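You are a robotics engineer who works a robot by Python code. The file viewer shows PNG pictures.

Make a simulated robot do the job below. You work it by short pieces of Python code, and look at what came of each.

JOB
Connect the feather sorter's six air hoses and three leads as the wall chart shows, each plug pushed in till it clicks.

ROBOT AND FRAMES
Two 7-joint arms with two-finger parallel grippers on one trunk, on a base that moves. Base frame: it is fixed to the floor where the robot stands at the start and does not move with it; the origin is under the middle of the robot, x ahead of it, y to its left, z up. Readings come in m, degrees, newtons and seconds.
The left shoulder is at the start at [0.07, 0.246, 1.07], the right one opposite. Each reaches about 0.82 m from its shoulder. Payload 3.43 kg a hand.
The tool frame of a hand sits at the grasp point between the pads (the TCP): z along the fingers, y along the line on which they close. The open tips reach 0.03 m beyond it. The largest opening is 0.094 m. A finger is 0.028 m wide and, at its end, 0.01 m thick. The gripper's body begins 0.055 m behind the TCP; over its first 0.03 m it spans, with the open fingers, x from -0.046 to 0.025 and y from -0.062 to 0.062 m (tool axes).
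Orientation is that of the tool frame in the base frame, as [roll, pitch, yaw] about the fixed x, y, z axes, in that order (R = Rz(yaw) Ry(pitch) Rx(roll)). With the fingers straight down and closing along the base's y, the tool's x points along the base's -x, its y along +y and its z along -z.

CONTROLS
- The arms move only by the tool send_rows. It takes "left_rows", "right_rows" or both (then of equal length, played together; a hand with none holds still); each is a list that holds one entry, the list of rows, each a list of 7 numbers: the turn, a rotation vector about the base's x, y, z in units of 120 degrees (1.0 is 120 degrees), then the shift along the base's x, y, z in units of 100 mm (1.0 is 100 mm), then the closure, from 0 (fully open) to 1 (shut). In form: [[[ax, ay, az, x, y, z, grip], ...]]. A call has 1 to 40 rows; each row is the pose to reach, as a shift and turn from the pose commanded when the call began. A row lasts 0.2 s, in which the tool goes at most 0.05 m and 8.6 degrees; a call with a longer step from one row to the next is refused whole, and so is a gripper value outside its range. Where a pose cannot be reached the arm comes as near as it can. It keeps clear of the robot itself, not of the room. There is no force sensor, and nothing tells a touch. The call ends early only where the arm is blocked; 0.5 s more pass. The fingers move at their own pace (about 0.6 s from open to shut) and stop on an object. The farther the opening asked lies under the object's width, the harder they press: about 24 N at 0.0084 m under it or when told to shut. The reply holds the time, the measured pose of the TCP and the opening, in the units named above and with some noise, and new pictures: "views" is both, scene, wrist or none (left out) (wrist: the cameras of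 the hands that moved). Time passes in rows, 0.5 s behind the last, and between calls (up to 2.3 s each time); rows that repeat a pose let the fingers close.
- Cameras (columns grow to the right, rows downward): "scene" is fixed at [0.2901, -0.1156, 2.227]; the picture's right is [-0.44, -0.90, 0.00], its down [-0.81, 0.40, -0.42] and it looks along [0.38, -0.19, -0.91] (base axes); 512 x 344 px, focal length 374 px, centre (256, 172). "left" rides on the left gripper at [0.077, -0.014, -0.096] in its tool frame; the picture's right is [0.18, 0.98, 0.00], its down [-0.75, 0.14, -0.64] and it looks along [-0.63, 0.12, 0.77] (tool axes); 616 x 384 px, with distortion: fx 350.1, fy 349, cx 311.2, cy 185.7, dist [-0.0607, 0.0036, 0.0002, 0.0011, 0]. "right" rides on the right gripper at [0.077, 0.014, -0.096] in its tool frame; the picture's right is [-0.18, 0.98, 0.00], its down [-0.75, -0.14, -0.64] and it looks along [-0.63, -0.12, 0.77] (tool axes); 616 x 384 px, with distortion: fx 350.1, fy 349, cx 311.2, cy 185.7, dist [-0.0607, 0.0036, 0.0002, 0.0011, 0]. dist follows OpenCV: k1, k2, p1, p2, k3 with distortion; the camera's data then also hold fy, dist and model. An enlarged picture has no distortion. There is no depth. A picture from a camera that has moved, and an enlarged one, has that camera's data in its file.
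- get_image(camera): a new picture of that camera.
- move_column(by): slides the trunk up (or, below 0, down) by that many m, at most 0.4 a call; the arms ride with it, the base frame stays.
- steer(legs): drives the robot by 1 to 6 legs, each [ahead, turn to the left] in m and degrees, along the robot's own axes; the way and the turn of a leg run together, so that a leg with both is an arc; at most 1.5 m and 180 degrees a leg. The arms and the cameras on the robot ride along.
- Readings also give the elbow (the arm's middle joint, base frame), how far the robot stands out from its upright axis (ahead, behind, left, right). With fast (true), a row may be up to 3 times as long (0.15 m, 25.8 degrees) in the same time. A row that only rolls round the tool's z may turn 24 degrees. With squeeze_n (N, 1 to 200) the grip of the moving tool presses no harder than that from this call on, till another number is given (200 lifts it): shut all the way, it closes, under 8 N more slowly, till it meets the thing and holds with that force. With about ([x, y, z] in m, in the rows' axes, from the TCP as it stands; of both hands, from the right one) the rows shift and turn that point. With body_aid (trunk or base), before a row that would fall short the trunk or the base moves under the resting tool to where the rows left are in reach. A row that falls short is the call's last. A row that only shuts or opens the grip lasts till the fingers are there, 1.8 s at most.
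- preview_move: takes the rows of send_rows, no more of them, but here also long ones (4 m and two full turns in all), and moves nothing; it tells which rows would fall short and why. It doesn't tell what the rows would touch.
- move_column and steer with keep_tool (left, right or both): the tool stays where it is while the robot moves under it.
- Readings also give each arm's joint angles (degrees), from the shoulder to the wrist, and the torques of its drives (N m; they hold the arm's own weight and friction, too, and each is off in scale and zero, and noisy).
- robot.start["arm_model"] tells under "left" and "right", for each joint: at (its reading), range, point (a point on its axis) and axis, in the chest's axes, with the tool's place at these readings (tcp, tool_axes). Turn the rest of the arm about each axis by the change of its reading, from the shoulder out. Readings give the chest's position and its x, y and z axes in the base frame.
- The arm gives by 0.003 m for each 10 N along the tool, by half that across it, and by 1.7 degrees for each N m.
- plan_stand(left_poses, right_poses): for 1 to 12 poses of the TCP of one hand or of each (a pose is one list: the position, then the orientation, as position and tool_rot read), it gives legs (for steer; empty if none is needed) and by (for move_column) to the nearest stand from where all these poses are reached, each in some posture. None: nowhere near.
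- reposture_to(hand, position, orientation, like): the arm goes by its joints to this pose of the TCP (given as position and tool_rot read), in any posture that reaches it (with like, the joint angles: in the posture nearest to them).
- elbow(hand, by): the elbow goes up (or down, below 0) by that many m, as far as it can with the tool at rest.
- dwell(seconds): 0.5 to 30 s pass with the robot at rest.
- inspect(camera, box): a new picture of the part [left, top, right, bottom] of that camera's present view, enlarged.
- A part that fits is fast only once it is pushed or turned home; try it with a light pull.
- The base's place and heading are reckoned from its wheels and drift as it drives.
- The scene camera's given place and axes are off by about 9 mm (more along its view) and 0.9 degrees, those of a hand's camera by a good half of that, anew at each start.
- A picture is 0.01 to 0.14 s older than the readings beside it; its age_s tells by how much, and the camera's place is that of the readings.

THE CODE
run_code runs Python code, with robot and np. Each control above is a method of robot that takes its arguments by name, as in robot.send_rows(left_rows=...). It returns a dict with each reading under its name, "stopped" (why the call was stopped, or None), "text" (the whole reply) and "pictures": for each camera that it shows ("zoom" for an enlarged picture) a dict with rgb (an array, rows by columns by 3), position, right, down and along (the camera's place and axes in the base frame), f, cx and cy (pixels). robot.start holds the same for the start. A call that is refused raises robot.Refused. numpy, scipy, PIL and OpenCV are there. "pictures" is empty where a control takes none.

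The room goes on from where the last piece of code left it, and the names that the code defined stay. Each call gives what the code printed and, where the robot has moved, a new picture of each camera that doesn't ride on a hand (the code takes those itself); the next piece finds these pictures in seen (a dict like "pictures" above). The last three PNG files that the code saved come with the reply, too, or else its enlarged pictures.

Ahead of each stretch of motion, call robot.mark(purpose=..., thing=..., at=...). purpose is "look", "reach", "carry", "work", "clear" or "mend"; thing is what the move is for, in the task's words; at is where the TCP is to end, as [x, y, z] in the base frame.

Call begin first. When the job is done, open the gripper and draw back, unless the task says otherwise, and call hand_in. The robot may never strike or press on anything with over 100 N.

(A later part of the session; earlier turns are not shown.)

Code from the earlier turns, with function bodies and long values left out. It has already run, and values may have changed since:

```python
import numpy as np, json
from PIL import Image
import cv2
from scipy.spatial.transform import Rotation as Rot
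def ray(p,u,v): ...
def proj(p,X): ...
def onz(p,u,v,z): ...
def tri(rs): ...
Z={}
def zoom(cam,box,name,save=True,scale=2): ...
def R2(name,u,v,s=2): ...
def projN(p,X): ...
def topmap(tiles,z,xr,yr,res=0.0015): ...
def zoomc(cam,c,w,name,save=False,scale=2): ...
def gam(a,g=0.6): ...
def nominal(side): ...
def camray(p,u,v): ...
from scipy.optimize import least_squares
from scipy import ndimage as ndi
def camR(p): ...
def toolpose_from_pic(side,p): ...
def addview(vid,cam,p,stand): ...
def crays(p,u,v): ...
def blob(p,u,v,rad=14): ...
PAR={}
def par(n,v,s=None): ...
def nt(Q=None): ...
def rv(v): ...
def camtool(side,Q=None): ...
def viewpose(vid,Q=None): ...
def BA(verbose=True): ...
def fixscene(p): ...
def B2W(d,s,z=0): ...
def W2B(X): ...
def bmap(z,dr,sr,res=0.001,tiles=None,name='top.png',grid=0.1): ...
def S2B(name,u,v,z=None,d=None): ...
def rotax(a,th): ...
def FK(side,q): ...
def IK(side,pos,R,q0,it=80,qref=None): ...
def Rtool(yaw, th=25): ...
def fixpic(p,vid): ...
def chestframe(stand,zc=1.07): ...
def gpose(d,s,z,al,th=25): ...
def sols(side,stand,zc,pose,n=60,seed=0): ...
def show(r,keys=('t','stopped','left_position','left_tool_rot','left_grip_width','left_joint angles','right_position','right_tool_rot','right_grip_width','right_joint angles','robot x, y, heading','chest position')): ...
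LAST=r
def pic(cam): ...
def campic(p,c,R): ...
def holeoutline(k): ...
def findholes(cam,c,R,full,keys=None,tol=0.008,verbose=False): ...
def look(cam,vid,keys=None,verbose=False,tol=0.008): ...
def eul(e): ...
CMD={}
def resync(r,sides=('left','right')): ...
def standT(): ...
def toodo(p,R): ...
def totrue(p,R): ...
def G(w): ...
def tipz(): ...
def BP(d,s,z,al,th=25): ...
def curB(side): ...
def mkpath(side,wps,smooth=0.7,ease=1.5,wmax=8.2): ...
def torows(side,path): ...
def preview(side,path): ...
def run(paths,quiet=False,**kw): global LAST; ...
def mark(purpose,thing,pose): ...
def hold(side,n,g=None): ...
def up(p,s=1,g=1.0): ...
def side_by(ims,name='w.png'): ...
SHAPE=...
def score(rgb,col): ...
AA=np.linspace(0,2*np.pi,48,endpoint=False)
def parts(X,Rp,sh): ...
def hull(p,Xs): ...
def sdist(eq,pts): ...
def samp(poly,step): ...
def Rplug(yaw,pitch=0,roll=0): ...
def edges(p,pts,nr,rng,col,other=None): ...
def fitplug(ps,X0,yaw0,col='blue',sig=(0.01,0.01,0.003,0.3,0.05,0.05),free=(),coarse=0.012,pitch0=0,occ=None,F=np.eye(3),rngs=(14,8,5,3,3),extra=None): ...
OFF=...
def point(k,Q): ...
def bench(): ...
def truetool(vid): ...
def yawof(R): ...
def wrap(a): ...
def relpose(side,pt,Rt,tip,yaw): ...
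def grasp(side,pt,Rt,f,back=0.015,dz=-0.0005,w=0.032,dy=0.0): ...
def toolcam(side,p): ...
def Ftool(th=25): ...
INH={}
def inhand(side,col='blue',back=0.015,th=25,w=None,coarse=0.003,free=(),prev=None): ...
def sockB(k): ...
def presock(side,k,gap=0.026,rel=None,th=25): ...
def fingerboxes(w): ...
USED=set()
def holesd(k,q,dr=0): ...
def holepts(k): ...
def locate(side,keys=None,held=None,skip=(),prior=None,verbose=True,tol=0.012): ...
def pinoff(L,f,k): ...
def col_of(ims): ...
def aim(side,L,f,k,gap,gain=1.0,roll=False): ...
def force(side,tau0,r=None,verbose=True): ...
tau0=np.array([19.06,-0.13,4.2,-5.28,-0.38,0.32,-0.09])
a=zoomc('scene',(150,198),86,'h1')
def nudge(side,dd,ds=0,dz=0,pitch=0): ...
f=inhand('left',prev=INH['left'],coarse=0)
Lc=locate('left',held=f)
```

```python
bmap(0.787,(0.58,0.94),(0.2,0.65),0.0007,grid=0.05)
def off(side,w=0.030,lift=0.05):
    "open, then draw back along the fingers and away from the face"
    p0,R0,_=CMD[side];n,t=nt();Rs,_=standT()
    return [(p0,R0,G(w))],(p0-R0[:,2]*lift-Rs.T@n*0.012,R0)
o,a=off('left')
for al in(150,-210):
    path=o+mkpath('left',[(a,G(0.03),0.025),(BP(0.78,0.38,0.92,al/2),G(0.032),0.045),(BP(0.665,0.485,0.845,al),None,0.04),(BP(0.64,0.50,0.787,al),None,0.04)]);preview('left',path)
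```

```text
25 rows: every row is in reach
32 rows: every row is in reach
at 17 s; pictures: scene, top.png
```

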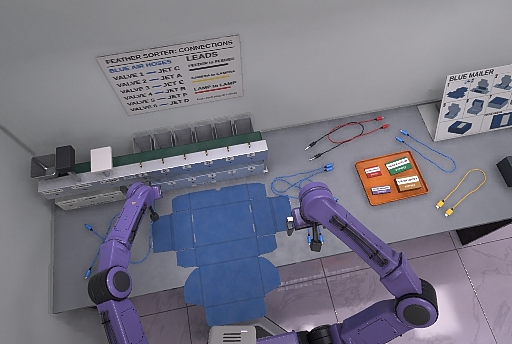

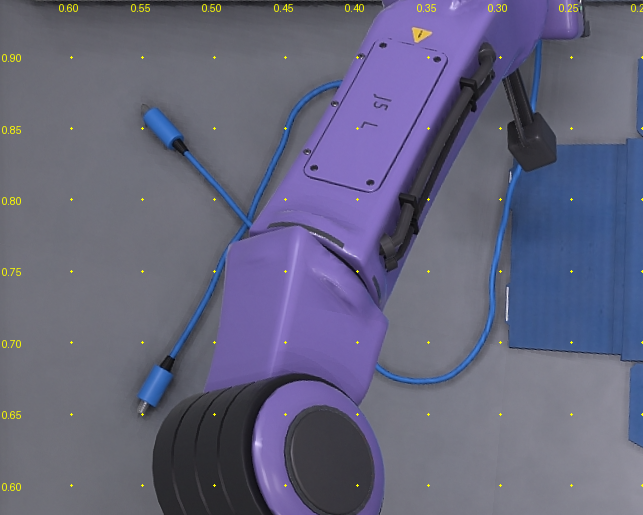

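```python
USED.add('1')
def pregrasp(d,s,al,z=None,h=0.058,th=25):
    "pose above a plug whose body centre is at d,s"
    z=bench()+0.007 if z is None else z;a=np.radians(al);b=0.002+h*np.sin(np.radians(th))
    return BP(d-b*np.cos(a),s-b*np.sin(a),z+h*np.cos(np.radians(th)),al,th)
def onbench(side,d,s,al,col='blue',z=None,coarse=0.015,sz=0.002,free=(),w=150,sp=0.03):
    p=pic(side);pr,Rr=toolpose_from_pic(side,p);pc,Rc_=totrue(*CMD[side][:2]);pr,Rr=totrue(pr,Rr)
    pt=(pr+pc)/2;Rt=rv(Rot.from_matrix(Rr@Rc_.T).as_rotvec()/2)@Rc_;ct,Rc=camtool(side);c,R=pt+Rt@ct,Rt@Rc
    z=bench()+0.007 if z is None else z;a=PAR['phi'][0]+np.radians(al);Xc=B2W(d,s,z);dirv=np.array([np.cos(a),np.sin(a),0]);L=SHAPE[col]['L']
    zp=campic(zoomc(side,proj(campic(p,c,R),Xc-dirv*0.003),w,'pl'),c,R)
    f=fitplug([zp],Xc+dirv*L/2,a,col,sig=(0.015,0.015,sz,0.3,sp,0.02),coarse=coarse,free=free,rngs=(20,14,8,5,3,3))
    print('plug centre',W2B(f['X']-f['R'][:,0]*L/2),'al',round(np.degrees(f['yaw']-PAR['phi'][0]),1),'pitch',round(np.degrees(f['pitch']),1),'edges',f['n'],f['inl'],*([f['sh']] if free else []))
    side_by([up(p),up(f['ims'][0],0.8,0.85)]);return pt,Rt,f
o,a=off('left');mark('clear','plug in valve 1',a)
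run({'left':o},quiet=True)
pre=pregrasp(0.650,0.494,152);mark('reach','second air hose plug',BP(0.652,0.493,0.787,152))
run({'left':mkpath('left',[(a,G(0.03),0.025),(BP(0.77,0.38,0.92,70),G(0.032),0.045),(pre,None,0.04)])})
pt,Rt,f=onbench('left',0.650,0.494,152)
```

```text
left t 22.9 tip [0.6734 0.4816 0.8395] 152.0 25.0 err mm [-1.8  0.3 -2.2] [ 0.1 -0.3  0.1] w 0.0317 q [127   4 -22  78  19 -80 157] elb [0.51 0.31 1.22] chest z 1.0686
plug centre [0.6489 0.4949 0.7868] al 147.6 pitch 1.2 edges 212 212
at 23 s; pictures: scene, w.png
```

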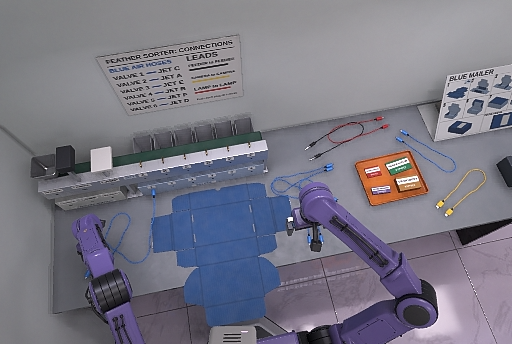

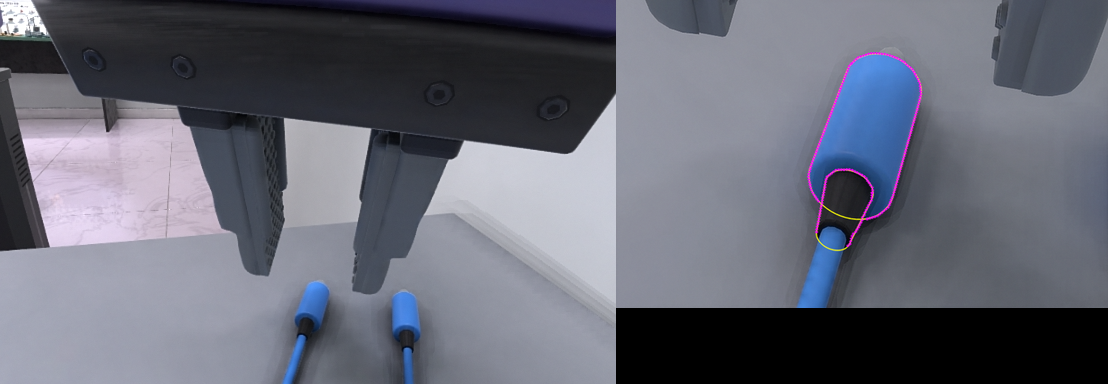

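```python
def pick(side,pt,Rt,f,thing,col='blue',back=0.015,dz=-0.0005,w=0.032,dy=0.0):
    g,path=grasp(side,pt,Rt,f,back,dz,w,dy);mark('reach',thing,g);run({side:path})
    h=inhand(side,col,back);side_by([up(pic(side),0.7),up(h['ims'][0],0.7,0.8)]);return h
h=pick('left',pt,Rt,f,'second air hose plug')
```

```text
left t 24.8 tip [0.6511 0.4928 0.7868] 147.5 25.0 err mm [0.5 0.4 0.2] [-0.1 -0.1  0.2] w 0.0127 q [124   6 -22  83  13 -68 150] elb [0.51 0.31 1.21] chest z 1.0689
in hand: front mm [15.7   0.2   0.19] yaw,pitch [ 0.07 -0.07] edges 74 74
at 25 s; pictures: scene, w.png
```

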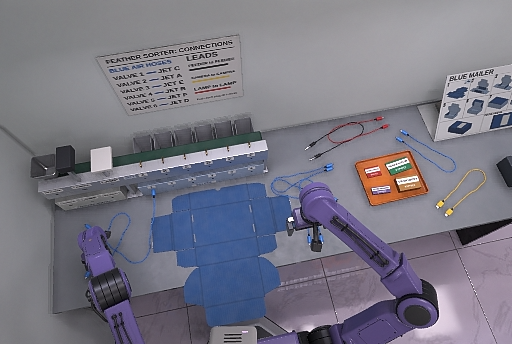

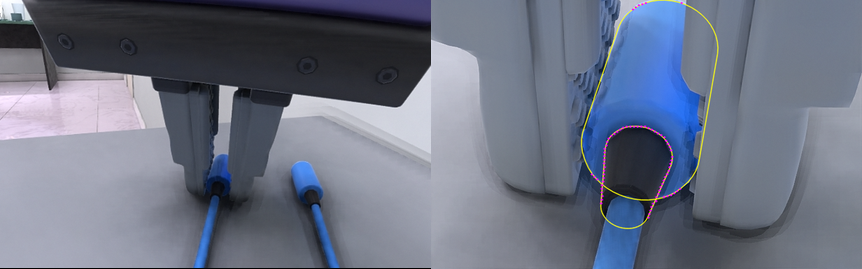

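```python
def inhand(side,col='blue',back=0.015,th=25,w=None,coarse=0.003,free=(),prev=None,quiet=False):
    F=Ftool(th);tipc=np.array([0,0,tipz()]);X0=tipc+F[:,0]*back if prev is None else prev['X']
    p=toolcam(side,pic(side));z=toolcam(side,zoomc(side,proj(p,X0-F[:,0]*0.016),140,'ih'))
    hw=(w or LAST[side+'_grip_width'])/2;boxes=[]
    for sy in(-1,1):
        boxes.append(np.array([[x,sy*y,zz] for x in(-0.0145,0.0145) for y in(hw-0.0008,hw+0.02) for zz in(-0.03,tipz()+0.0003)]))
        boxes.append(np.array([[x,sy*y,zz] for x in(0.010,0.0155) for y in(hw-0.0022,hw+0.02) for zz in(-0.03,0.0105)]))
    def occ(p,pts): return np.any([sdist(hull(p,b)[1],pts)<0 for b in boxes],0)
    X0=X0*[1,0,1]
    f=fitplug([z],X0,0,col,sig=(0.003,0.0005,0.003,0.02,0.1,0.02),F=F,occ=occ,coarse=coarse,rngs=(14,10,6,3,3),free=free,pitch0=0 if prev is None else prev['pitch'])
    f['rel']=F.T@(f['X']-tipc);f['col']=col;INH[side]=f
    if not quiet: print('in hand: front mm',(f['rel']*1e3).round(2),'yaw,pitch',np.degrees([f['yaw'],f['pitch']]).round(2),'edges',f['n'],f['inl'])
    return f
def check(side,k,coarse=0.0,quiet=False,skip=(),img=True):
    f=inhand(side,INH[side].get('col','blue'),prev=INH[side],coarse=coarse,quiet=quiet);L=locate(side,held=f,skip=skip,verbose=not quiet);o,a=pinoff(L,f,k)
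    if img: side_by([up(L['full'],0.8),up(f['ims'][0],0.6,0.8),col_of(L['ims'].values())])
    return L,f,o
def tosock(side,k,via,gap=0.026,thing='air hose plug',v=0.04):
    pre=presock(side,k,gap);pre0=presock(side,k,gap+0.02);mark('carry',f'{thing} to socket {k}',pre)
    path=mkpath(side,via+[(pre0,None,v),(pre,None,0.012)]);path+=[path[-1]]
    run({side:path});return check(side,k,coarse=0.002)
Lc,f,o=tosock('left','2',[(BP(0.662,0.485,0.83,143),None,0.025),(BP(0.74,0.36,0.87,70),None,0.04),(BP(0.83,0.21,0.86,8),None,0.04)])
```

```text
left t 29.7 tip [0.8968 0.181  0.8298] 0.0 25.0 err mm [-0.4 -0.5 -1. ] [-0.   0.1  0.5] w 0.0127 q [117   6  27  66 -37 -43  48] elb [0.53 0.29 1.18] chest z 1.0688
in hand: front mm [15.1   0.26  0.73] yaw,pitch [0.5  0.41] edges 83 83
holes 2:22/22 dr-0.01 3:48/48 dr-0.02 | shift mm [ 0.3  0.4 -0.8] deg [ 0.04  0.02 -0.01]
front - socket mm [-27.02  -0.42  -0.69] pin tip [-17.52  -0.27  -0.64] yaw,pitch [0.93 0.27]
at 30 s; pictures: scene, w.png
```

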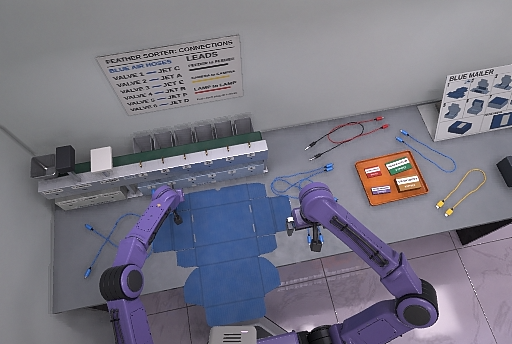

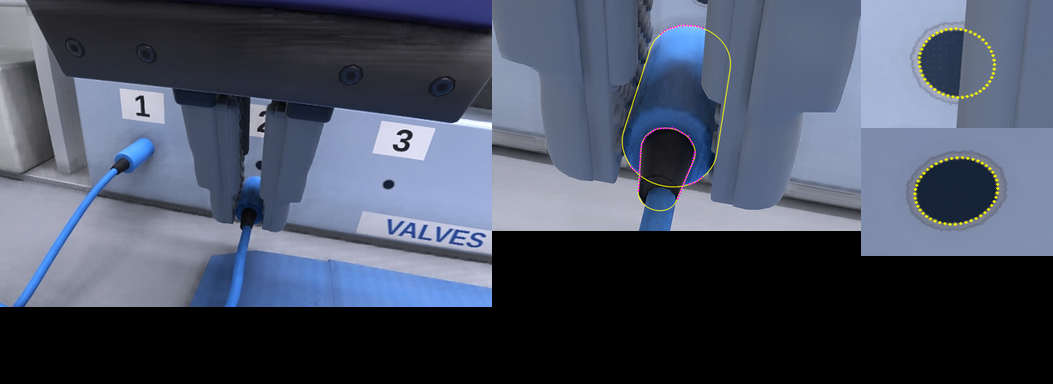

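```python
def facemap(ps,sr,zr,res):
    n,t=nt();ss=np.arange(sr[1],sr[0],-res);zs=np.arange(zr[1],zr[0],-res);Zg,S=np.meshgrid(zs,ss,indexing='ij')
    X=n*PAR['org'][0]+S[...,None]*t+Zg[...,None]*np.array([0,0,1.]);out=np.zeros(X.shape,np.uint8)
    for p in ps:
        u,v,zz=projN(p,X);h,w=p['rgb'].shape[:2];m=(u>1)&(v>1)&(u<w-2)&(v<h-2)&(zz>0)
        out[m]=cv2.remap(p['rgb'],u.astype(np.float32),v.astype(np.float32),cv2.INTER_CUBIC)[m]
    return out
s1,zl=PAR['org'][1:]
im=facemap([fixscene(Z[n]) for n in('zs1','zs3','zs4')],(s1-0.48,s1+0.38),(zl-0.055,zl+0.17),0.0006)
Image.fromarray(im).save('face.png')
ct,Rc=camtool('left');c,R=Lc['p']+Lc['R']@ct,Lc['R']@Rc;fp=campic(Lc['full'],c,R);ims=[]
for k in '13':
    z=campic(zoomc('left',proj(fp,point(k,PAR)+[0,0,0.02]),160,'tmp'),c,R);s=sockB(k)[1]
    a=facemap([z],(s-0.025,s+0.025),(zl-0.005,zl+0.04),0.0001);ims.append(Image.fromarray(a))
    g=ndi.gaussian_filter(a[...,0].astype(float),1.5);gx=np.diff(g[60:120].mean(0));gy=np.diff(g[:,120:160].mean(1))
    print(k,'s',0.025-(gx.argmax()+.5)*1e-4,0.025-(gx.argmin()+.5)*1e-4,'z',0.04-(gy.argmax()+.5)*1e-4,0.04-(gy.argmin()+.5)*1e-4)
side_by(ims)
```

```text
1 s -0.0017500000000000016 0.0008500000000000001 z 0.03895 0.018949999999999998
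3 s 0.015050000000000001 -0.014949999999999998 z 0.03905 0.01905
at 30 s; pictures: face.png, w.png
```

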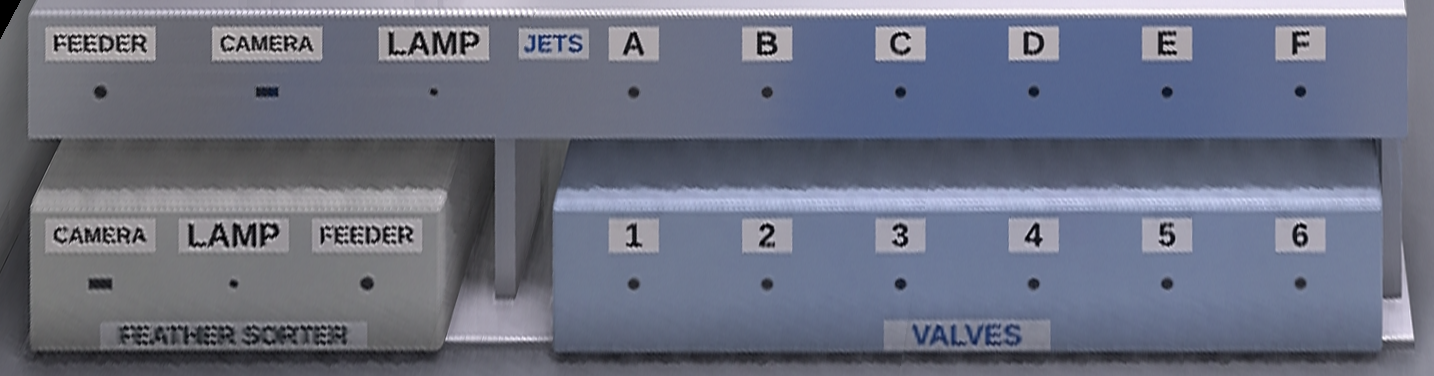

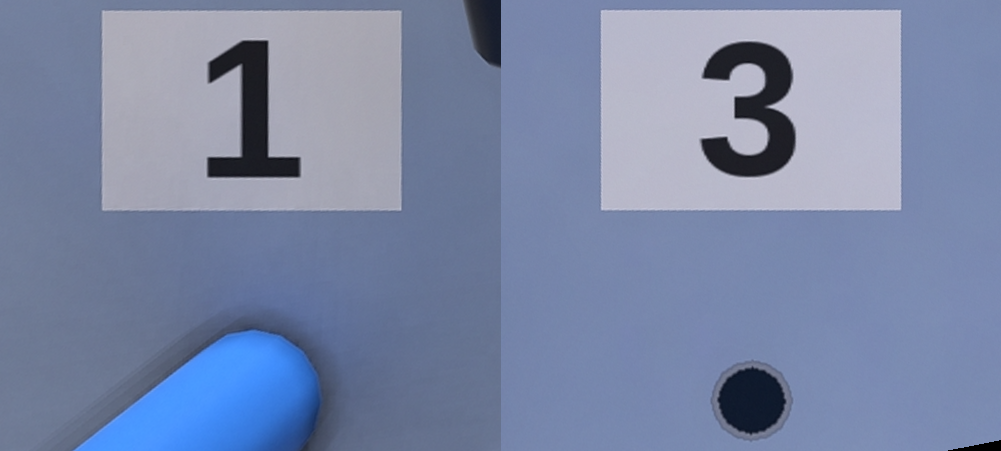

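```python
LAB={'#'+k:(OFF[k][0],OFF[k][1]+0.029,0.015 if len(k)==1 else 0.033,0.010) for k in OFF};LAB['#J']=(0.048,0.144,0.021,0.009)
def fcenter(k):
    if k in LAB:
        n,t=nt();d,s,z=PAR['org'];return n*d+t*(s+LAB[k][0])+[0,0,z+LAB[k][1]]
    return point(k,PAR)
def fpts(k):
    if k not in LAB: return holepts(k)
    a,b=LAB[k][2:];x=np.linspace(-a,a,int(a/0.001)+2)[1:-1];y=np.linspace(-b,b,14)[1:-1]
    return np.array([(u,s*b) for u in x for s in(-1,1)]+[(s*a,v) for v in y for s in(-1,1)]),np.array([(0,s) for u in x for s in(-1,1)]+[(s,0) for v in y for s in(-1,1)],float)
def fsd(k,q,dr):
    if k not in LAB: return holesd(k,q,dr)
    e=np.abs(q)-(np.array(LAB[k][2:])+dr);return np.linalg.norm(np.maximum(e,0),axis=1)+np.minimum(e.max(1),0)
def locate(side,keys=None,held=None,skip=(),prior=None,verbose=True,tol=0.012):
    full=pic(side);pr,Rr=toolpose_from_pic(side,full);p0,R0=totrue(pr,Rr)
    if prior is not None: p0,R0=prior
    ct,Rc=camtool(side);n,t=nt();U=np.array([0,0,1.]);keys=[k for k in(keys or OFF) if k not in USED and k not in skip]
    def pose(x): return p0+x[:3],rv(x[3:6])@R0
    def cam(x): p,R=pose(x);return p+R@ct,R@Rc
    x=np.zeros(6);H=findholes(side,*cam(x),full,keys,tol);sg=np.array([0.004]*3+[0.003]*3)
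    if H:
        def r0(x):
            c,R=cam(x);o=[]
            for k,xy in H.items(): d=R.T@(point(k,PAR)-c);o.append((d[:2]/d[2]-xy)/0.001)
            return np.concatenate(o+[x/sg])
        x=least_squares(r0,x,x_scale=sg,loss='soft_l1').x
    c,R=cam(x);fp=campic(full,c,R);ZZ={};boxes=fingerboxes(LAST[side+'_grip_width'])
    if held is not None: boxes=boxes+list(parts(held['X'],held['R'],held['sh']))+[np.vstack([held['X']+held['R'][:,0]*l+(np.cos(AA)[:,None]*held['R'][:,1]+np.sin(AA)[:,None]*held['R'][:,2])*held['sh'].get('pr',0.0034) for l in(0,held['sh']['pin'])])]
    boxes.append(np.array([[xx,y,zz] for xx in(-0.046,0.026) for y in(-0.062,0.062) for zz in(-0.09,-0.052)]))
    tf=toolcam(side,full);gb=hull(dict(tf,dist=None),boxes[-1])[1]
    for k in keys+list(LAB):
        X=fcenter(k);dc=R.T@(X-c)
        if dc[2]<0.05 or abs(dc[0]/dc[2])>0.93 or abs(dc[1]/dc[2])>0.58: continue
        uv=proj(fp,X)
        if 8<uv[0]<608 and 8<uv[1]<376 and sdist(gb,proj(dict(fp,dist=None),X)[None])[0]>-8:
            ZZ[k]=zoomc(side,uv,int(np.clip(LAB[k][2]*3.2*350/dc[2],130,260)) if k in LAB else 104,'tmp')
    HS={k:[hull(toolcam(side,z),b)[1] for b in boxes] for k,z in ZZ.items()}
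    for rng in(0.0025 if H else 0.004,0.0012,0.0006):
        c,R=cam(x);E={}
        for k,z in ZZ.items():
            p=campic(z,c,R);q,nr=fpts(k);X=fcenter(k);r_=min(rng,0.003) if k not in LAB else rng;st=0.00004 if k not in LAB else 0.00006;s=np.arange(-r_-13*st,r_+13*st,st)
            Q=q[:,None,:]+s[None,:,None]*nr[:,None,:];u,v,_=projN(p,X+Q[...,:1]*t+Q[...,1:]*U);a=z['rgb'].astype(np.float32)
            g=cv2.remap(cv2.GaussianBlur(a[...,0] if k in LAB else a.mean(2),(0,0),0.8),u.astype(np.float32),v.astype(np.float32),cv2.INTER_LINEAR)
            gr=g[:,8:]-g[:,:-8];sm=s[4:-4];lo=g[:,:-8]
            if k in LAB:
                gr=-gr;ref=np.percentile(g[:,:len(s)//2],75);val=gr/(lo+15)*((g[:,8:]>0.45*ref)&(lo>0.8*ref));th=0.05
            else: val=gr/(lo+15);th=0.2
            i=val[:,8:-8].argmax(1)+8;pts=[]
            for a,j in enumerate(i):
                if val[a,j]<th: continue
                w=np.clip(gr[a,j-6:j+7]-0.5*gr[a,j],0,None);so=w@sm[j-6:j+7]/w.sum();e=q[a]+so*nr[a];uv=proj(p,X+e[0]*t+e[1]*U)
                if 3<uv[0]<612 and 3<uv[1]<380 and all(sdist(h,uv[None])[0]>2 for h in HS[k]): pts.append(uv)
            if len(pts)>=10: E[k]=np.array(pts)
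        ks=list(E)
        def res(y):
            c,R=cam(y);o=[]
            for i,k in enumerate(ks):
                z=ZZ[k];d=np.c_[(E[k]-[z['cx'],z['cy']])/z['f'],np.ones(len(E[k]))]@R.T;X=fcenter(k);W=c+d*(((X-c)@n)/(d@n))[:,None]-X
                o.append(fsd(k,np.c_[W@t,W[:,2]],y[6+i])/(0.0002 if k in LAB else 0.00015))
            return np.concatenate(o+[y[:6]/sg,y[6:]/np.array([0.00004 if (k in '123456ABCDEF' or k in LAB) else 0.00015 for k in ks])])
        ne=sum(len(e) for e in E.values())
        def rho(z):
            r=np.empty((3,len(z)));t_=1+z;r[0]=np.log(t_);r[1]=1/t_;r[2]=-1/t_**2;r[0,ne:]=z[ne:];r[1,ne:]=1;r[2,ne:]=0;return r
        so=least_squares(res,np.r_[x,np.zeros(len(ks))],x_scale=np.r_[sg,[1e-4]*len(ks)],loss=rho,f_scale=rng/0.0008);x=so.x[:6]
    c,R=cam(x);ims={};o=0;info=[]
    for i,k in enumerate(ks):
        rr=so.fun[o:o+len(E[k])];o+=len(E[k]);info.append(f"{k}:{(np.abs(rr)<1).sum()}/{len(rr)}"+(f"({so.x[6+i]*1e3:+.2f})" if len(k)==2 and k not in LAB else ''))
        if k in LAB: continue
        z=ZZ[k];im=gam(z['rgb'],0.8).copy();p=campic(z,c,R);q,_=holepts(k);X=point(k,PAR);u,v,_=projN(p,X+q[:,:1]*t+q[:,1:]*U)
        for a in zip(u,v): cv2.circle(im,(int(a[0]*16),int(a[1]*16)),14,(255,255,0),-1,cv2.LINE_AA,4)
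        cc=np.round(proj(p,X)).astype(int);ims[k]=Image.fromarray(im).crop((cc[0]-96,cc[1]-64,cc[0]+96,cc[1]+64)).rotate(180)
    if verbose: print('marks',' '.join(info),'| shift mm',(W2B(x[:3])*1e3).round(1),'deg',np.degrees(W2B(x[3:])).round(2))
    return dict(p=pose(x)[0],R=pose(x)[1],ims=ims,full=full,n=len(ks),keys=ks,x=x,info=' '.join(info))
def col_of(ims):
    ims=list(ims)[:2];o=Image.new('RGB',(192,256))
    for i,m in enumerate(ims): o.paste(m,(0,128*i))
    return o
Lc,f,o=check('left','2',img=False)
TAU={}
def insert(side,k,L,f,over=0.008,thing='air hose plug',v=0.004,roll=False,quiet=True):
    TAU[side]=np.array(LAST[side+'_joint torques']);pin=f['sh']['pin']
    a=aim(side,L,f,k,pin+0.004,roll=roll);b=aim(side,L,f,k,0.003,roll=roll);c=aim(side,L,f,k,-over,roll=roll)
    n,t=nt();Rs,_=standT();dR=rv(Rs.T@(-t*np.radians(0.1*over*1e3)));X=c[0]+c[1]@f['X'];c=(X-dR@c[1]@f['X'],dR@c[1])
    mark('work',f'{thing} into socket {k}',aim(side,L,f,k,0))
    run({side:mkpath(side,[(a,None,0.007),(b,None,v),(c,None,v)],smooth=0.3)});force(side,TAU[side])
    return check(side,k,quiet=quiet,skip=(k,))
if abs(o[1])<0.003 and abs(o[2])<0.003: Lc,f,o=insert('left','2',Lc,f,quiet=False)
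```

```text
in hand: front mm [15.15  0.34  0.59] yaw,pitch [0.65 0.17] edges 81 81
marks 2:22/22 3:48/48 #1:27/27 #3:29/29 | shift mm [ 0.2  0.4 -0.8] deg [ 0.07 -0.06  0.05]
front - socket mm [-27.06  -0.39  -0.83] pin tip [-17.57  -0.2   -0.82] yaw,pitch [1.13 0.11]
left t 32.2 tip [0.9319 0.1817 0.8304] -1.1 25.7 err mm [-8.5  1.5 -0.9] [0.2 1.  0.3] w 0.0127 q [110   5  30  52 -33 -50  42] elb [0.54 0.28 1.15] chest z 1.0692
push N (d,s,z) [18.  -1.6  1.7] res [-0.13  0.43  0.05 -0.11  0.04  0.   -0.1 ]
in hand: front mm [15.74  0.12  0.52] yaw,pitch [-0.02  0.97] edges 84 84
marks 3:48/48 #1:54/54 #3:39/39 | shift mm [-0.1  0.   0.2] deg [ 0.1  -0.04  0.02]
front - socket mm [ 0.39 -0.07  0.13] pin tip [ 9.89 -0.19  0.24] yaw,pitch [-0.7   0.64]
at 32 s; pictures: scene, w.png
```

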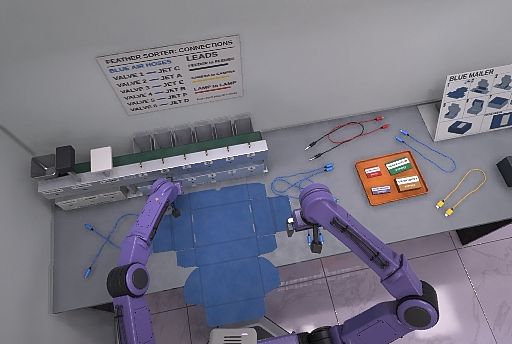

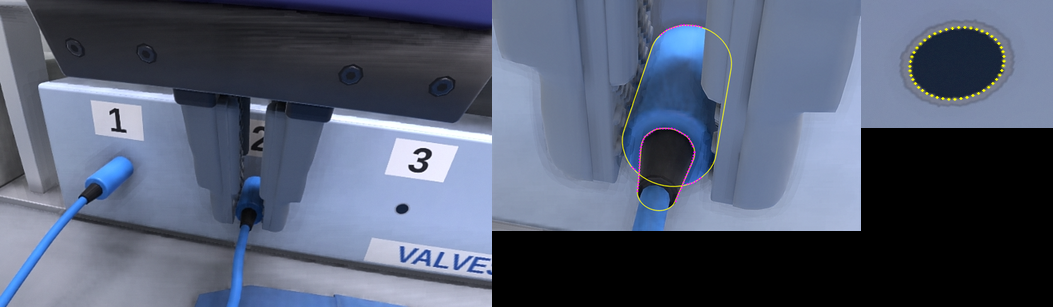

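```python
import inspect as _i
_fit=fitplug
def inhand(side,col='blue',back=0.015,th=25,w=None,coarse=0.003,free=(),prev=None,quiet=False):
    F=Ftool(th);tipc=np.array([0,0,tipz()]);X0=tipc+F[:,0]*back if prev is None else prev['X']
    p=toolcam(side,pic(side));z=toolcam(side,zoomc(side,proj(p,X0-F[:,0]*0.016),140,'ih'))
    hw=(w or LAST[side+'_grip_width'])/2;boxes=[]
    for sy in(-1,1):
        boxes.append(np.array([[x,sy*y,zz] for x in(-0.0145,0.0145) for y in(hw-0.0008,hw+0.02) for zz in(-0.03,tipz()+0.0003)]))
        boxes.append(np.array([[x,sy*y,zz] for x in(0.010,0.0155) for y in(hw-0.0022,hw+0.02) for zz in(-0.03,0.0105)]))
    def occ(p,pts): return np.any([sdist(hull(p,b)[1],pts)<0 for b in boxes],0)
    X0=X0*[1,0,1]
    f=fitplug([z],X0,0,col,sig=(0.003,0.0005,0.003,0.004,0.1,0.02),F=F,occ=occ,coarse=coarse,rngs=(14,10,6,3,3),free=free,pitch0=0 if prev is None else prev['pitch'])
    f['rel']=F.T@(f['X']-tipc);f['col']=col;INH[side]=f
    if not quiet: print('in hand: front mm',(f['rel']*1e3).round(2),'yaw,pitch',np.degrees([f['yaw'],f['pitch']]).round(2),'edges',f['n'],f['inl'])
    return f
def tug(side,k,over=0.008,thing='plug',extra=0.002):
    g=nudge(side,-(over+extra),pitch=-0.1*over*1e3);mark('work',f'light pull on the {thing} in socket {k}',g)
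    run({side:mkpath(side,[(g,None,0.005)])},quiet=True);F=force(side,TAU[side],verbose=False);print('pull N',round(-F[0],1),end=' ')
    L,f,o=check(side,k,quiet=True,skip=(k,),img=False);ok=o[0]>-0.0004
    if ok: USED.add(k)
    print('HOLDS' if ok else 'CAME OUT');return ok
tug('left','2')
bmap(0.787,(0.57,0.97),(-0.55,-0.15),0.0006,grid=0.05)
```

```text
pull N 3.0 front - socket mm [ 0.29 -0.09  0.12] pin tip [ 9.78 -0.25  0.32] yaw,pitch [-0.98  1.25]
HOLDS
at 33 s; pictures: scene, top.png
```

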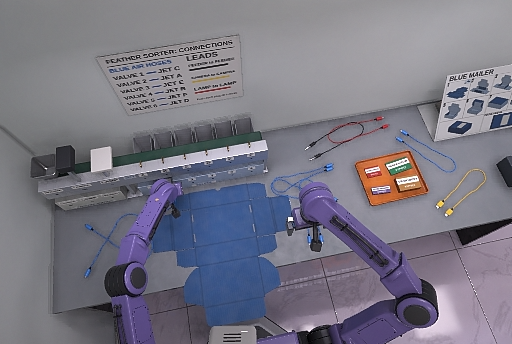

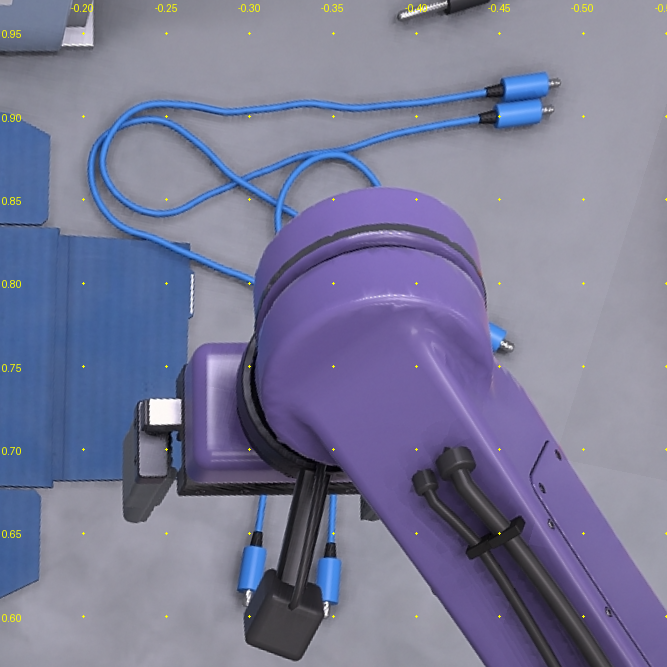

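```python
def plugfrom(name,a,b,z=None):
    "a: hose end of the relief, b: pin's end, in a doubled scene zoom"
    z=bench()+0.007 if z is None else z;A,B=S2B(name,*a,z=z),S2B(name,*b,z=z);u=(B-A)/np.linalg.norm(B-A);c=A+u*0.023
    return round(c[0],4),round(c[1],4),round(np.degrees(np.arctan2(u[1],u[0])),1)
R2l=plugfrom('zs2',(500,240),(624,287));print(R2l)
o,a=off('left');mark('clear','plug in valve 2',a);run({'left':o},quiet=True)
pl=mkpath('left',[(a,G(0.03),0.025),(BP(0.78,0.30,0.90,15),G(0.032),0.04),(BP(0.73,0.50,0.87,41),None,0.04)])
pre=pregrasp(*R2l);pr=mkpath('right',[(BP(0.70,-0.36,0.95,-85,22),G(0.035),0.045),(pre,G(0.032),0.04)]);preview('right',pr)
mark('reach','third air hose plug',BP(R2l[0],R2l[1],0.787,R2l[2]))
run({'left':pl,'right':pr})
pt,Rt,f=onbench('right',*R2l)
```

```text
(np.float64(0.7365), np.float64(-0.4132), np.float64(-124.1))
17 rows: every row is in reach
left t 37.7 tip [0.73 0.5  0.87] 41.0 25.0 err mm [-0.2 -0.1 -0.3] [ 0.1  0.1 -0.1] w 0.0317 q [151  23 -11 103 -44 -31  68] elb [0.41 0.39 1.29] chest z 1.0696
right t 37.7 tip [ 0.7514 -0.3912  0.8395] -124.1 25.0 err mm [-0.7  1.6 -0.8] [-0.1 -0.2 -0.2] w 0.0325 q [121  28  22  68 -29 -94 168] elb [ 0.5  -0.35  1.18] chest z 1.0696
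plug centre [ 0.7355 -0.4168  0.7869] al -123.4 pitch 0.0 edges 202 202
at 38 s; pictures: scene, w.png
```

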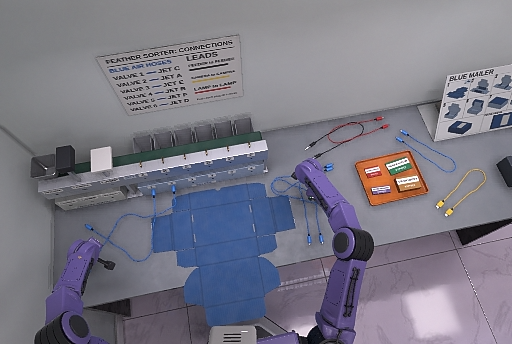

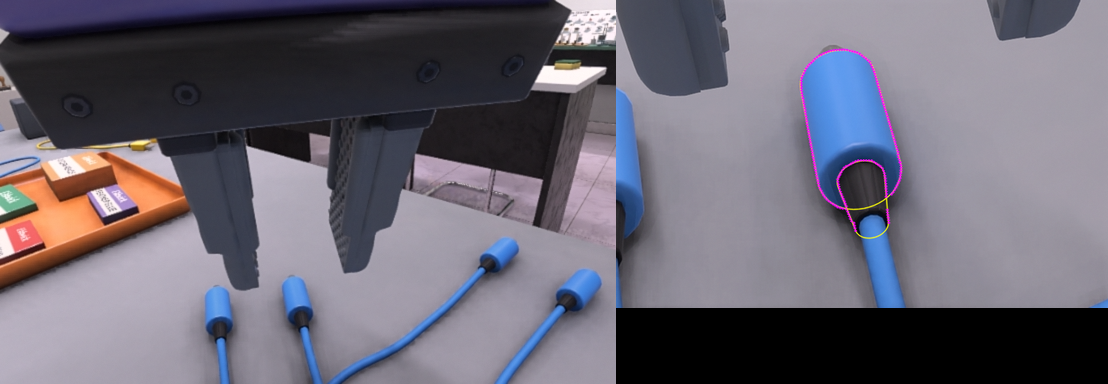

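```python
h=pick('right',pt,Rt,f,'third air hose plug')
if abs(h['rel'][0]-0.015)<0.0025 and abs(h['rel'][2])<0.002 and 0.011<LAST['right_grip_width']<0.014:
    Lc,f,o=tosock('right','5',[(BP(0.742,-0.405,0.83,-118),None,0.025),(BP(0.76,-0.26,0.875,-60),None,0.04),(BP(0.83,-0.08,0.86,-6),None,0.04)])
```

```text
right t 39.6 tip [ 0.7354 -0.4145  0.7865] -123.3 25.0 err mm [-1.6  0.5  1.6] [ 0.  -0.1 -0.2] w 0.0128 q [119  26  13  71 -29 -82 161] elb [ 0.5  -0.34  1.17] chest z 1.0697
in hand: front mm [13.54 -0.17 -0.84] yaw,pitch [ 0.07 -0.79] edges 81 81
right t 44.4 tip [ 0.899  -0.054   0.8308] 0.0 25.0 err mm [-0.1 -0.8  0.7] [ 0.5  0.2 -0.2] w 0.0128 q [106   9  52  60 -60 -61  66] elb [ 0.54 -0.24  1.13] chest z 1.068
in hand: front mm [13.54 -0.   -0.84] yaw,pitch [ 0.   -0.79] edges 85 75
marks 4:48/48 5:32/32 6:48/48 #4:33/33 #6:31/31 | shift mm [-1.3  2.  -0.6] deg [-0.07 -0.04 -0.11]
front - socket mm [-27.4    3.47  -0.12] pin tip [-17.9    3.41  -0.28] yaw,pitch [-0.33 -0.98]
at 44 s; pictures: scene, w.png
```

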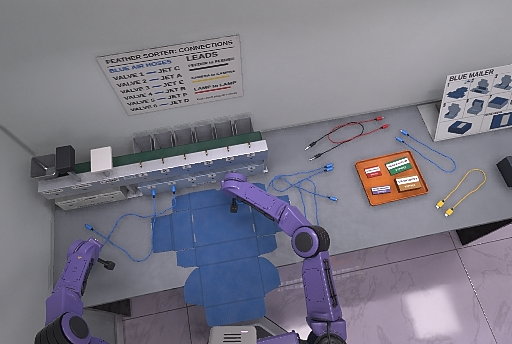

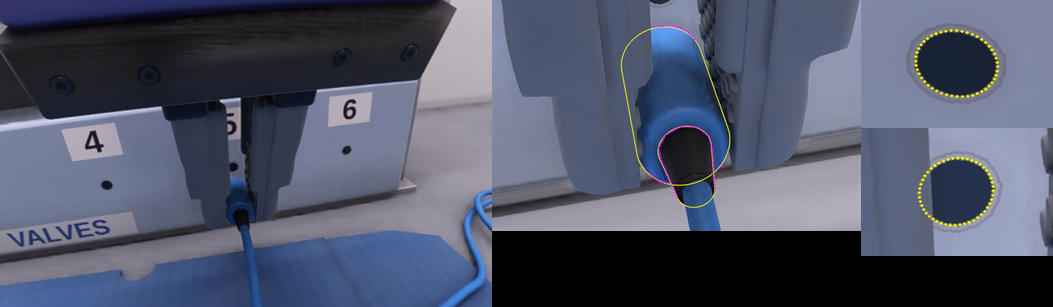

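```python
import scipy.optimize as _so
def least_squares(fun,x0,**kw):
    x0=np.array(x0,float);xs=np.broadcast_to(np.array(kw.pop('x_scale',1.0),float),x0.shape);kw.pop('diff_step',None)
    s=_so.least_squares(lambda y:fun(x0+y*xs),np.zeros_like(x0),**kw);s.x=x0+s.x*xs;s.jac=s.jac/xs;return s
Lc,f,o=check('right','5',img=False)
Lc,f,o=insert('right','5',Lc,f,quiet=False)
if o[0]>-0.0002: tug('right','5')
```

```text
in hand: front mm [13.44 -0.1  -0.59] yaw,pitch [-0.05 -0.24] edges 86 86
marks 4:48/48 5:32/32 6:48/48 #4:33/33 #6:31/31 | shift mm [-1.3  2.  -0.6] deg [-0.07 -0.04 -0.11]
front - socket mm [-27.5    3.37   0.13] pin tip [-18.     3.31   0.06] yaw,pitch [-0.38 -0.43]
right t 46.4 tip [ 0.9345 -0.0575  0.8304] 0.4 26.2 err mm [-10.6   0.8   1. ] [ 0.3  1.3 -0.2] w 0.0128 q [100   4  54  45 -56 -64  58] elb [ 0.55 -0.22  1.1 ] chest z 1.0673
push N (d,s,z) [22.5  3.8  1.6] res [ 0.65 -0.02 -0.94 -0.56  0.16  0.04 -0.14]
in hand: front mm [13.9  -0.17 -0.82] yaw,pitch [-0.02 -0.04] edges 86 86
marks 4:48/48 6:48/48 #4:54/54 #6:54/54 | shift mm [-1.2  2.6 -0.6] deg [-0.18 -0.09 -0.16]
front - socket mm [-0.73  0.12  0.18] pin tip [8.77 0.11 0.18] yaw,pitch [-0.06 -0.02]
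at 46 s; pictures: scene, w.png
```

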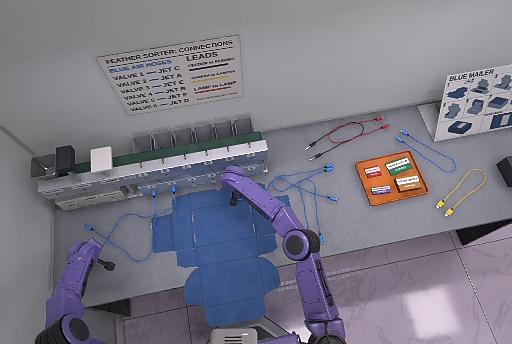

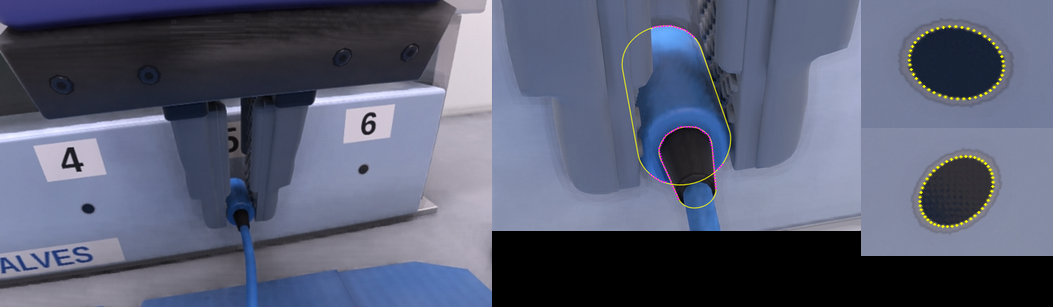

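```python
mark('work','air hose plug into socket 5',nudge('right',0.001))
run({'right':mkpath('right',[(nudge('right',0.003,pitch=0.3),None,0.003)])});force('right',TAU['right'])
Lc,f,o=check('right','5',skip=('5',),img=False)
z=zoomc('right',proj(toolcam('right',Lc['full']),f['X']),104,'tmp');a=zoomc('scene',(228,178),86,'h1')
side_by([up(z,1,0.7),Image.fromarray(gam(a['rgb'],0.8))])
```

```text
right t 47.0 tip [ 0.9375 -0.0575  0.8304] 0.4 26.5 err mm [-13.3   0.8   1.2] [ 0.3  2.  -0.3] w 0.0128 q [100   4  55  44 -56 -64  57] elb [ 0.55 -0.21  1.1 ] chest z 1.067
push N (d,s,z) [31.1  5.3  3. ] res [ 0.72  0.04 -0.89 -0.24  0.12  0.04 -0.23]
in hand: front mm [13.92 -0.17 -0.82] yaw,pitch [-0.   -0.02] edges 86 86
marks 4:48/48 6:48/48 #4:54/54 #6:54/54 | shift mm [-1.2  2.1 -0.4] deg [-0.1  -0.2  -0.17]
front - socket mm [-0.7   0.13  0.19] pin tip [8.8  0.12 0.14] yaw,pitch [-0.1 -0.3]
at 47 s; pictures: scene, w.png
```

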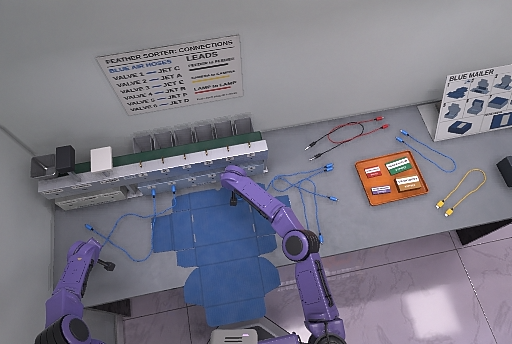

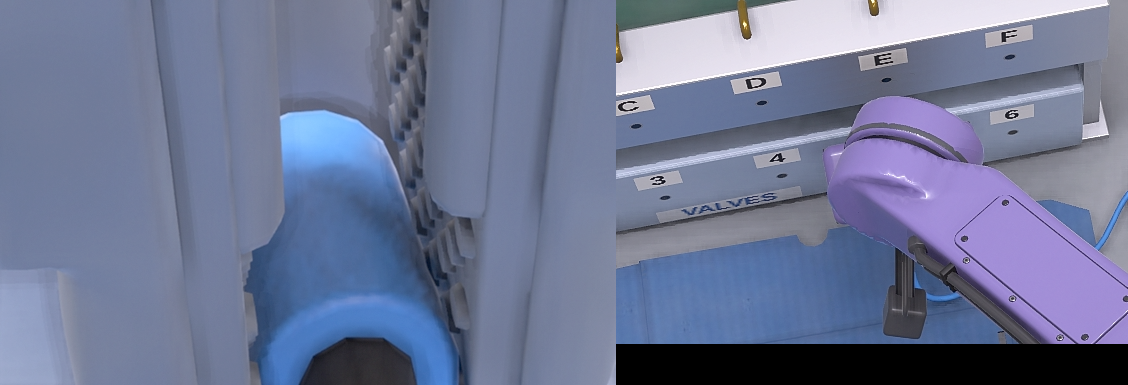

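```python
tug('right','5',over=0.011,extra=0.003)
o_,a=off('right');mark('clear','plug in valve 5',o_[0]);run({'right':o_})
def seat(side,ks,col='blue',L=None,img=True,fixax=False):
    L=L or locate(side,skip=ks,verbose=False);ct,Rc=camtool(side);c,R=L['p']+L['R']@ct,L['R']@Rc;fp=campic(L['full'],c,R);n,t=nt();F=np.stack([n,t,[0,0,1]],1);ims=[];out={}
    bx=[(L['p']+b@L['R'].T) for b in fingerboxes(LAST[side+'_grip_width'])]
    def occ(p,pts): return np.any([sdist(hull(p,b)[1],pts)<0 for b in bx],0)
    for k in ks:
        X=point(k,PAR);z=campic(zoomc(side,proj(fp,X-n*0.018),int(np.clip(350*0.062/np.linalg.norm(X-c)*1.3,104,200)),'tmp'),c,R)
        f=fitplug([z],X,0,col,sig=(0.003,0.0001,0.0001,0.01,0.02,0.01) if fixax else(0.003,0.002,0.002,0.02,0.03,0.01),F=F,occ=occ,coarse=0,rngs=(20,14,8,5,3,3))
        print('seat',k,(f['x'][:3]*1e3).round(2),np.degrees(f['x'][3:5]).round(2),f['n'],f['inl']);ims.append(up(f['ims'][0],0.7,0.8));out[k]=f
    if img: side_by(ims)
    return out
s_=seat('right',['5'])
```

```text
pull N 2.1 front - socket mm [-0.77  0.11  0.16] pin tip [8.73 0.13 0.27] yaw,pitch [0.13 0.7 ]
CAME OUT
right t 49.1 tip [ 0.9235 -0.0575  0.8304] 0.4 25.4 err mm [-0.1  0.8  1.2] [-0.1 -0.2 -0.1] w 0.0297 q [102   6  53  50 -58 -62  59] elb [ 0.54 -0.23  1.11] chest z 1.0675
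seat 5 [ 0.08 -0.03 -0.32] [-0.05  0.95] 171 170
at 49 s; pictures: scene, w.png
```

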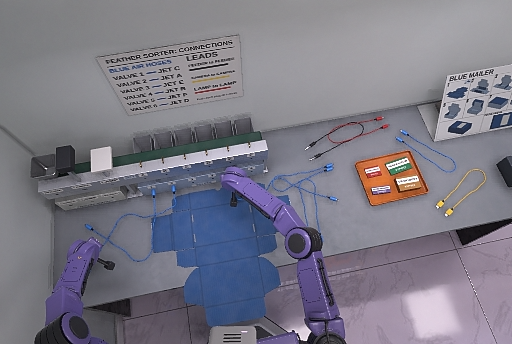

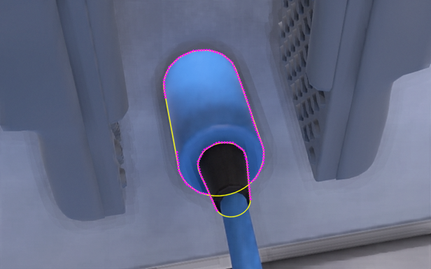

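```python
L=locate('right',skip=('5',),verbose=False);tipw=L['p']+L['R'][:,2]*tipz();e=W2B(tipw-point('5',PAR));print(e*1e3)
g=nudge('right',-0.0165-e[0],-e[1],-e[2]);mark('mend','press the plug in valve 5 home',g)
path=mkpath('right',[(g,None,0.004)]);path+=[path[-1],(g[0],g[1],1.0)];run({'right':path})
f=inhand('right',back=0.0162);TAU['right']=np.array(LAST['right_joint torques']);Lc,f,o=check('right','5',skip=('5',),img=False,quiet=True)
run({'right':mkpath('right',[(nudge('right',0.009,pitch=0.8),None,0.004)])});force('right',TAU['right'])
Lc,f,o=check('right','5',skip=('5',))
```

```text
[-15.8212   0.8222   0.3397]
right t 50.0 tip [ 0.9228 -0.0583  0.8301] 0.4 25.4 err mm [-0.1 -0.8  0.8] [-0.1 -0.2 -0.1] w 0.013 q [102   6  53  50 -58 -61  60] elb [ 0.55 -0.23  1.11] chest z 1.0675
in hand: front mm [15.26 -0.24 -0.41] yaw,pitch [ 0.4  -0.35] edges 87 82
front - socket mm [-0.73 -0.49 -0.01] pin tip [ 8.77 -0.41  0.02] yaw,pitch [0.48 0.17]
right t 51.2 tip [ 0.9318 -0.0583  0.8301] 0.4 26.2 err mm [-8.4  1.3  0.8] [ 0.4  1.2 -0. ] w 0.0125 q [101   5  54  46 -56 -63  58] elb [ 0.55 -0.22  1.11] chest z 1.0674
push N (d,s,z) [20.6  2.5  2. ] res [ 0.24  0.1  -0.2   0.08  0.02  0.01 -0.09]
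in hand: front mm [15.41 -0.18 -0.41] yaw,pitch [ 0.13 -0.04] edges 83 83
marks 4:48/48 6:48/48 #4:54/54 #6:54/54 | shift mm [-1.5  2.8 -0.9] deg [-0.25  0.07 -0.2 ]
front - socket mm [ 0.51 -0.09  0.01] pin tip [10.01 -0.04 -0.  ] yaw,pitch [ 0.29 -0.11]
at 51 s; pictures: scene, w.png
```

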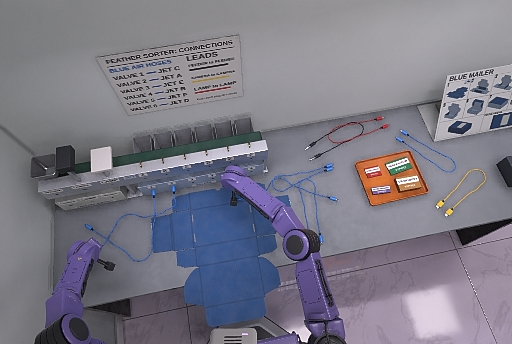

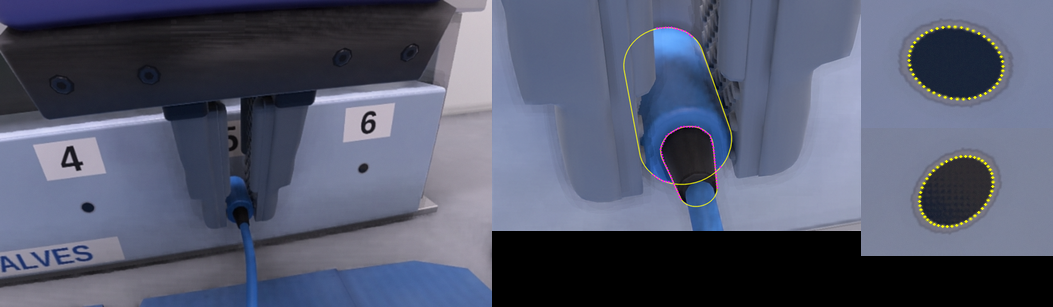

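```python
tug('right','5',over=0.008,extra=0.0025)
bmap(0.787,(0.57,0.97),(-0.55,0.0),0.0007,grid=0.05)
R3l=plugfrom('zs2',(328,557),(341,690));print(R3l)
```

```text
pull N 4.7 front - socket mm [ 0.56 -0.04 -0.  ] pin tip [10.06  0.    0.1 ] yaw,pitch [0.25 0.65]
HOLDS
(np.float64(0.6281), np.float64(-0.3014), np.float64(170.6))
at 52 s; pictures: scene, top.png
```

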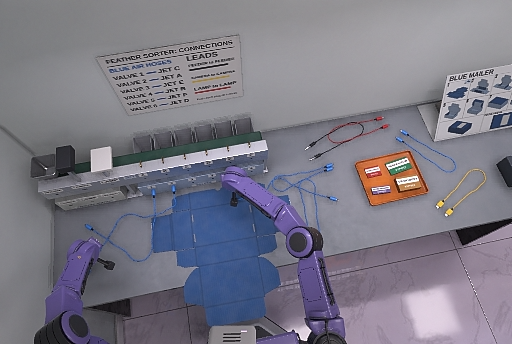

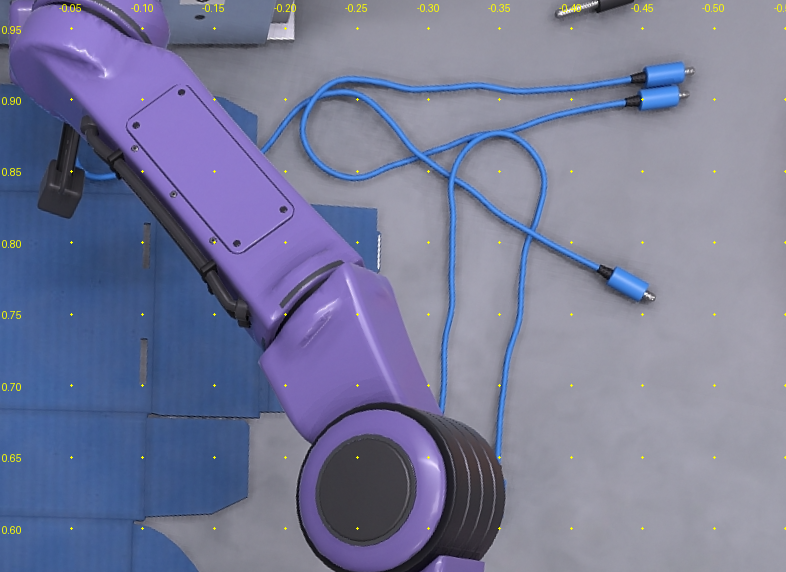

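```python
def leave(side,k):
    o,a=off(side);mark('clear',f'plug in socket {k}',a);run({side:o},quiet=True);return (a,G(0.03),0.025)
pre=pregrasp(*R3l);o_,a=off('right')
way=[(BP(0.76,-0.17,0.92,75),G(0.032),0.045),(pre,None,0.04)]
r=preview('right',mkpath('right',[(a,G(0.03),0.025)]+way+[(BP(R3l[0],R3l[1],0.787,R3l[2]),None,0.03)]))
if 'every row is in reach' in r:
    w0=leave('right','5');mark('reach','fourth air hose plug',BP(R3l[0],R3l[1],0.787,R3l[2]))
    run({'right':mkpath('right',[w0]+way)});pt,Rt,f=onbench('right',*R3l)
```

```text
27 rows: every row is in reach
right t 58.2 tip [ 0.6543 -0.3057  0.8395] 170.6 25.0 err mm [-0.  -1.6  0.5] [ 0.1 -0.1 -0.2] w 0.0322 q [  98   59   75   87  -25 -127  -97] elb [ 0.43 -0.45  1.08] chest z 1.0684
plug centre [ 0.6253 -0.3029  0.786 ] al 171.3 pitch 1.2 edges 209 209
at 58 s; pictures: scene, w.png
```

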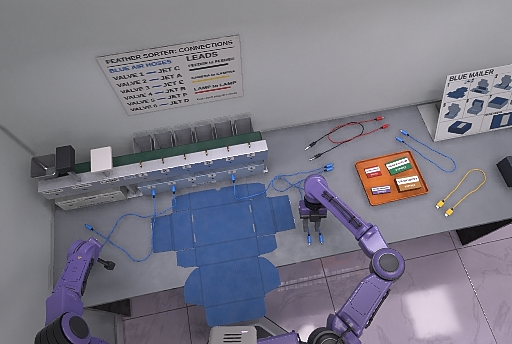

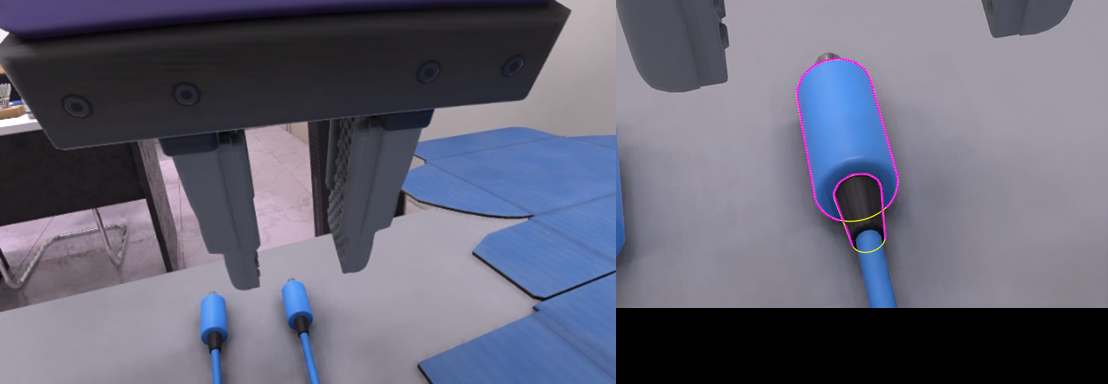

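```python
p=pic('right');ct,Rc=camtool('right');c,R=pt+Rt@ct,Rt@Rc;fp=campic(p,c,R)
base=W2B(totrue(np.array(LAST['chest position']),np.eye(3))[0]);print('base',base,'cam',W2B(c))
def upray(fp,u,v): o,d=ray(fp,615-u,383-v);return W2B(o),W2B(d)
for nm,(u,v) in dict(colL=(312,180),colL2=(316,232),colR=(404,213),desk=(170,270),deskTop=(130,140)).items():
    o,d=upray(fp,u,v);h=d[:2]/np.linalg.norm(d[:2]);rel=base[:2]-o[:2];print(nm,'az',np.degrees(np.arctan2(d[1],d[0])).round(1),'offset from centre',(h[0]*rel[1]-h[1]*rel[0]).round(3),'z there',(o[2]+d[2]/np.linalg.norm(d[:2])*(rel@h)).round(2),'floor',(o-d*o[2]/d[2]).round(2))
z=zoomc('right',(616-360,384-175),170,'tmp');side_by([up(z,1,0.5),up(zoomc('right',(616-110,384-200),260,'tmp'),1,0.6)])
```

```text
base [0.1879 0.0266 1.0681] cam [ 0.7727 -0.3385  0.9212]
colL az 161.3 offset from centre -0.158 z there 0.65 floor [-1.37  0.39  0.  ]
colL2 az 161.2 offset from centre -0.157 z there 0.52 floor [-0.7   0.16  0.  ]
colR az 145.1 offset from centre 0.035 z there 0.56 floor [-0.67  0.67  0.  ]
desk az -171.2 offset from centre -0.45 z there 0.59 floor [-0.67 -0.56  0.  ]
deskTop az -170.8 offset from centre -0.454 z there 0.81 floor [-3.55 -1.04  0.  ]
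at 58 s; pictures: w.png
```

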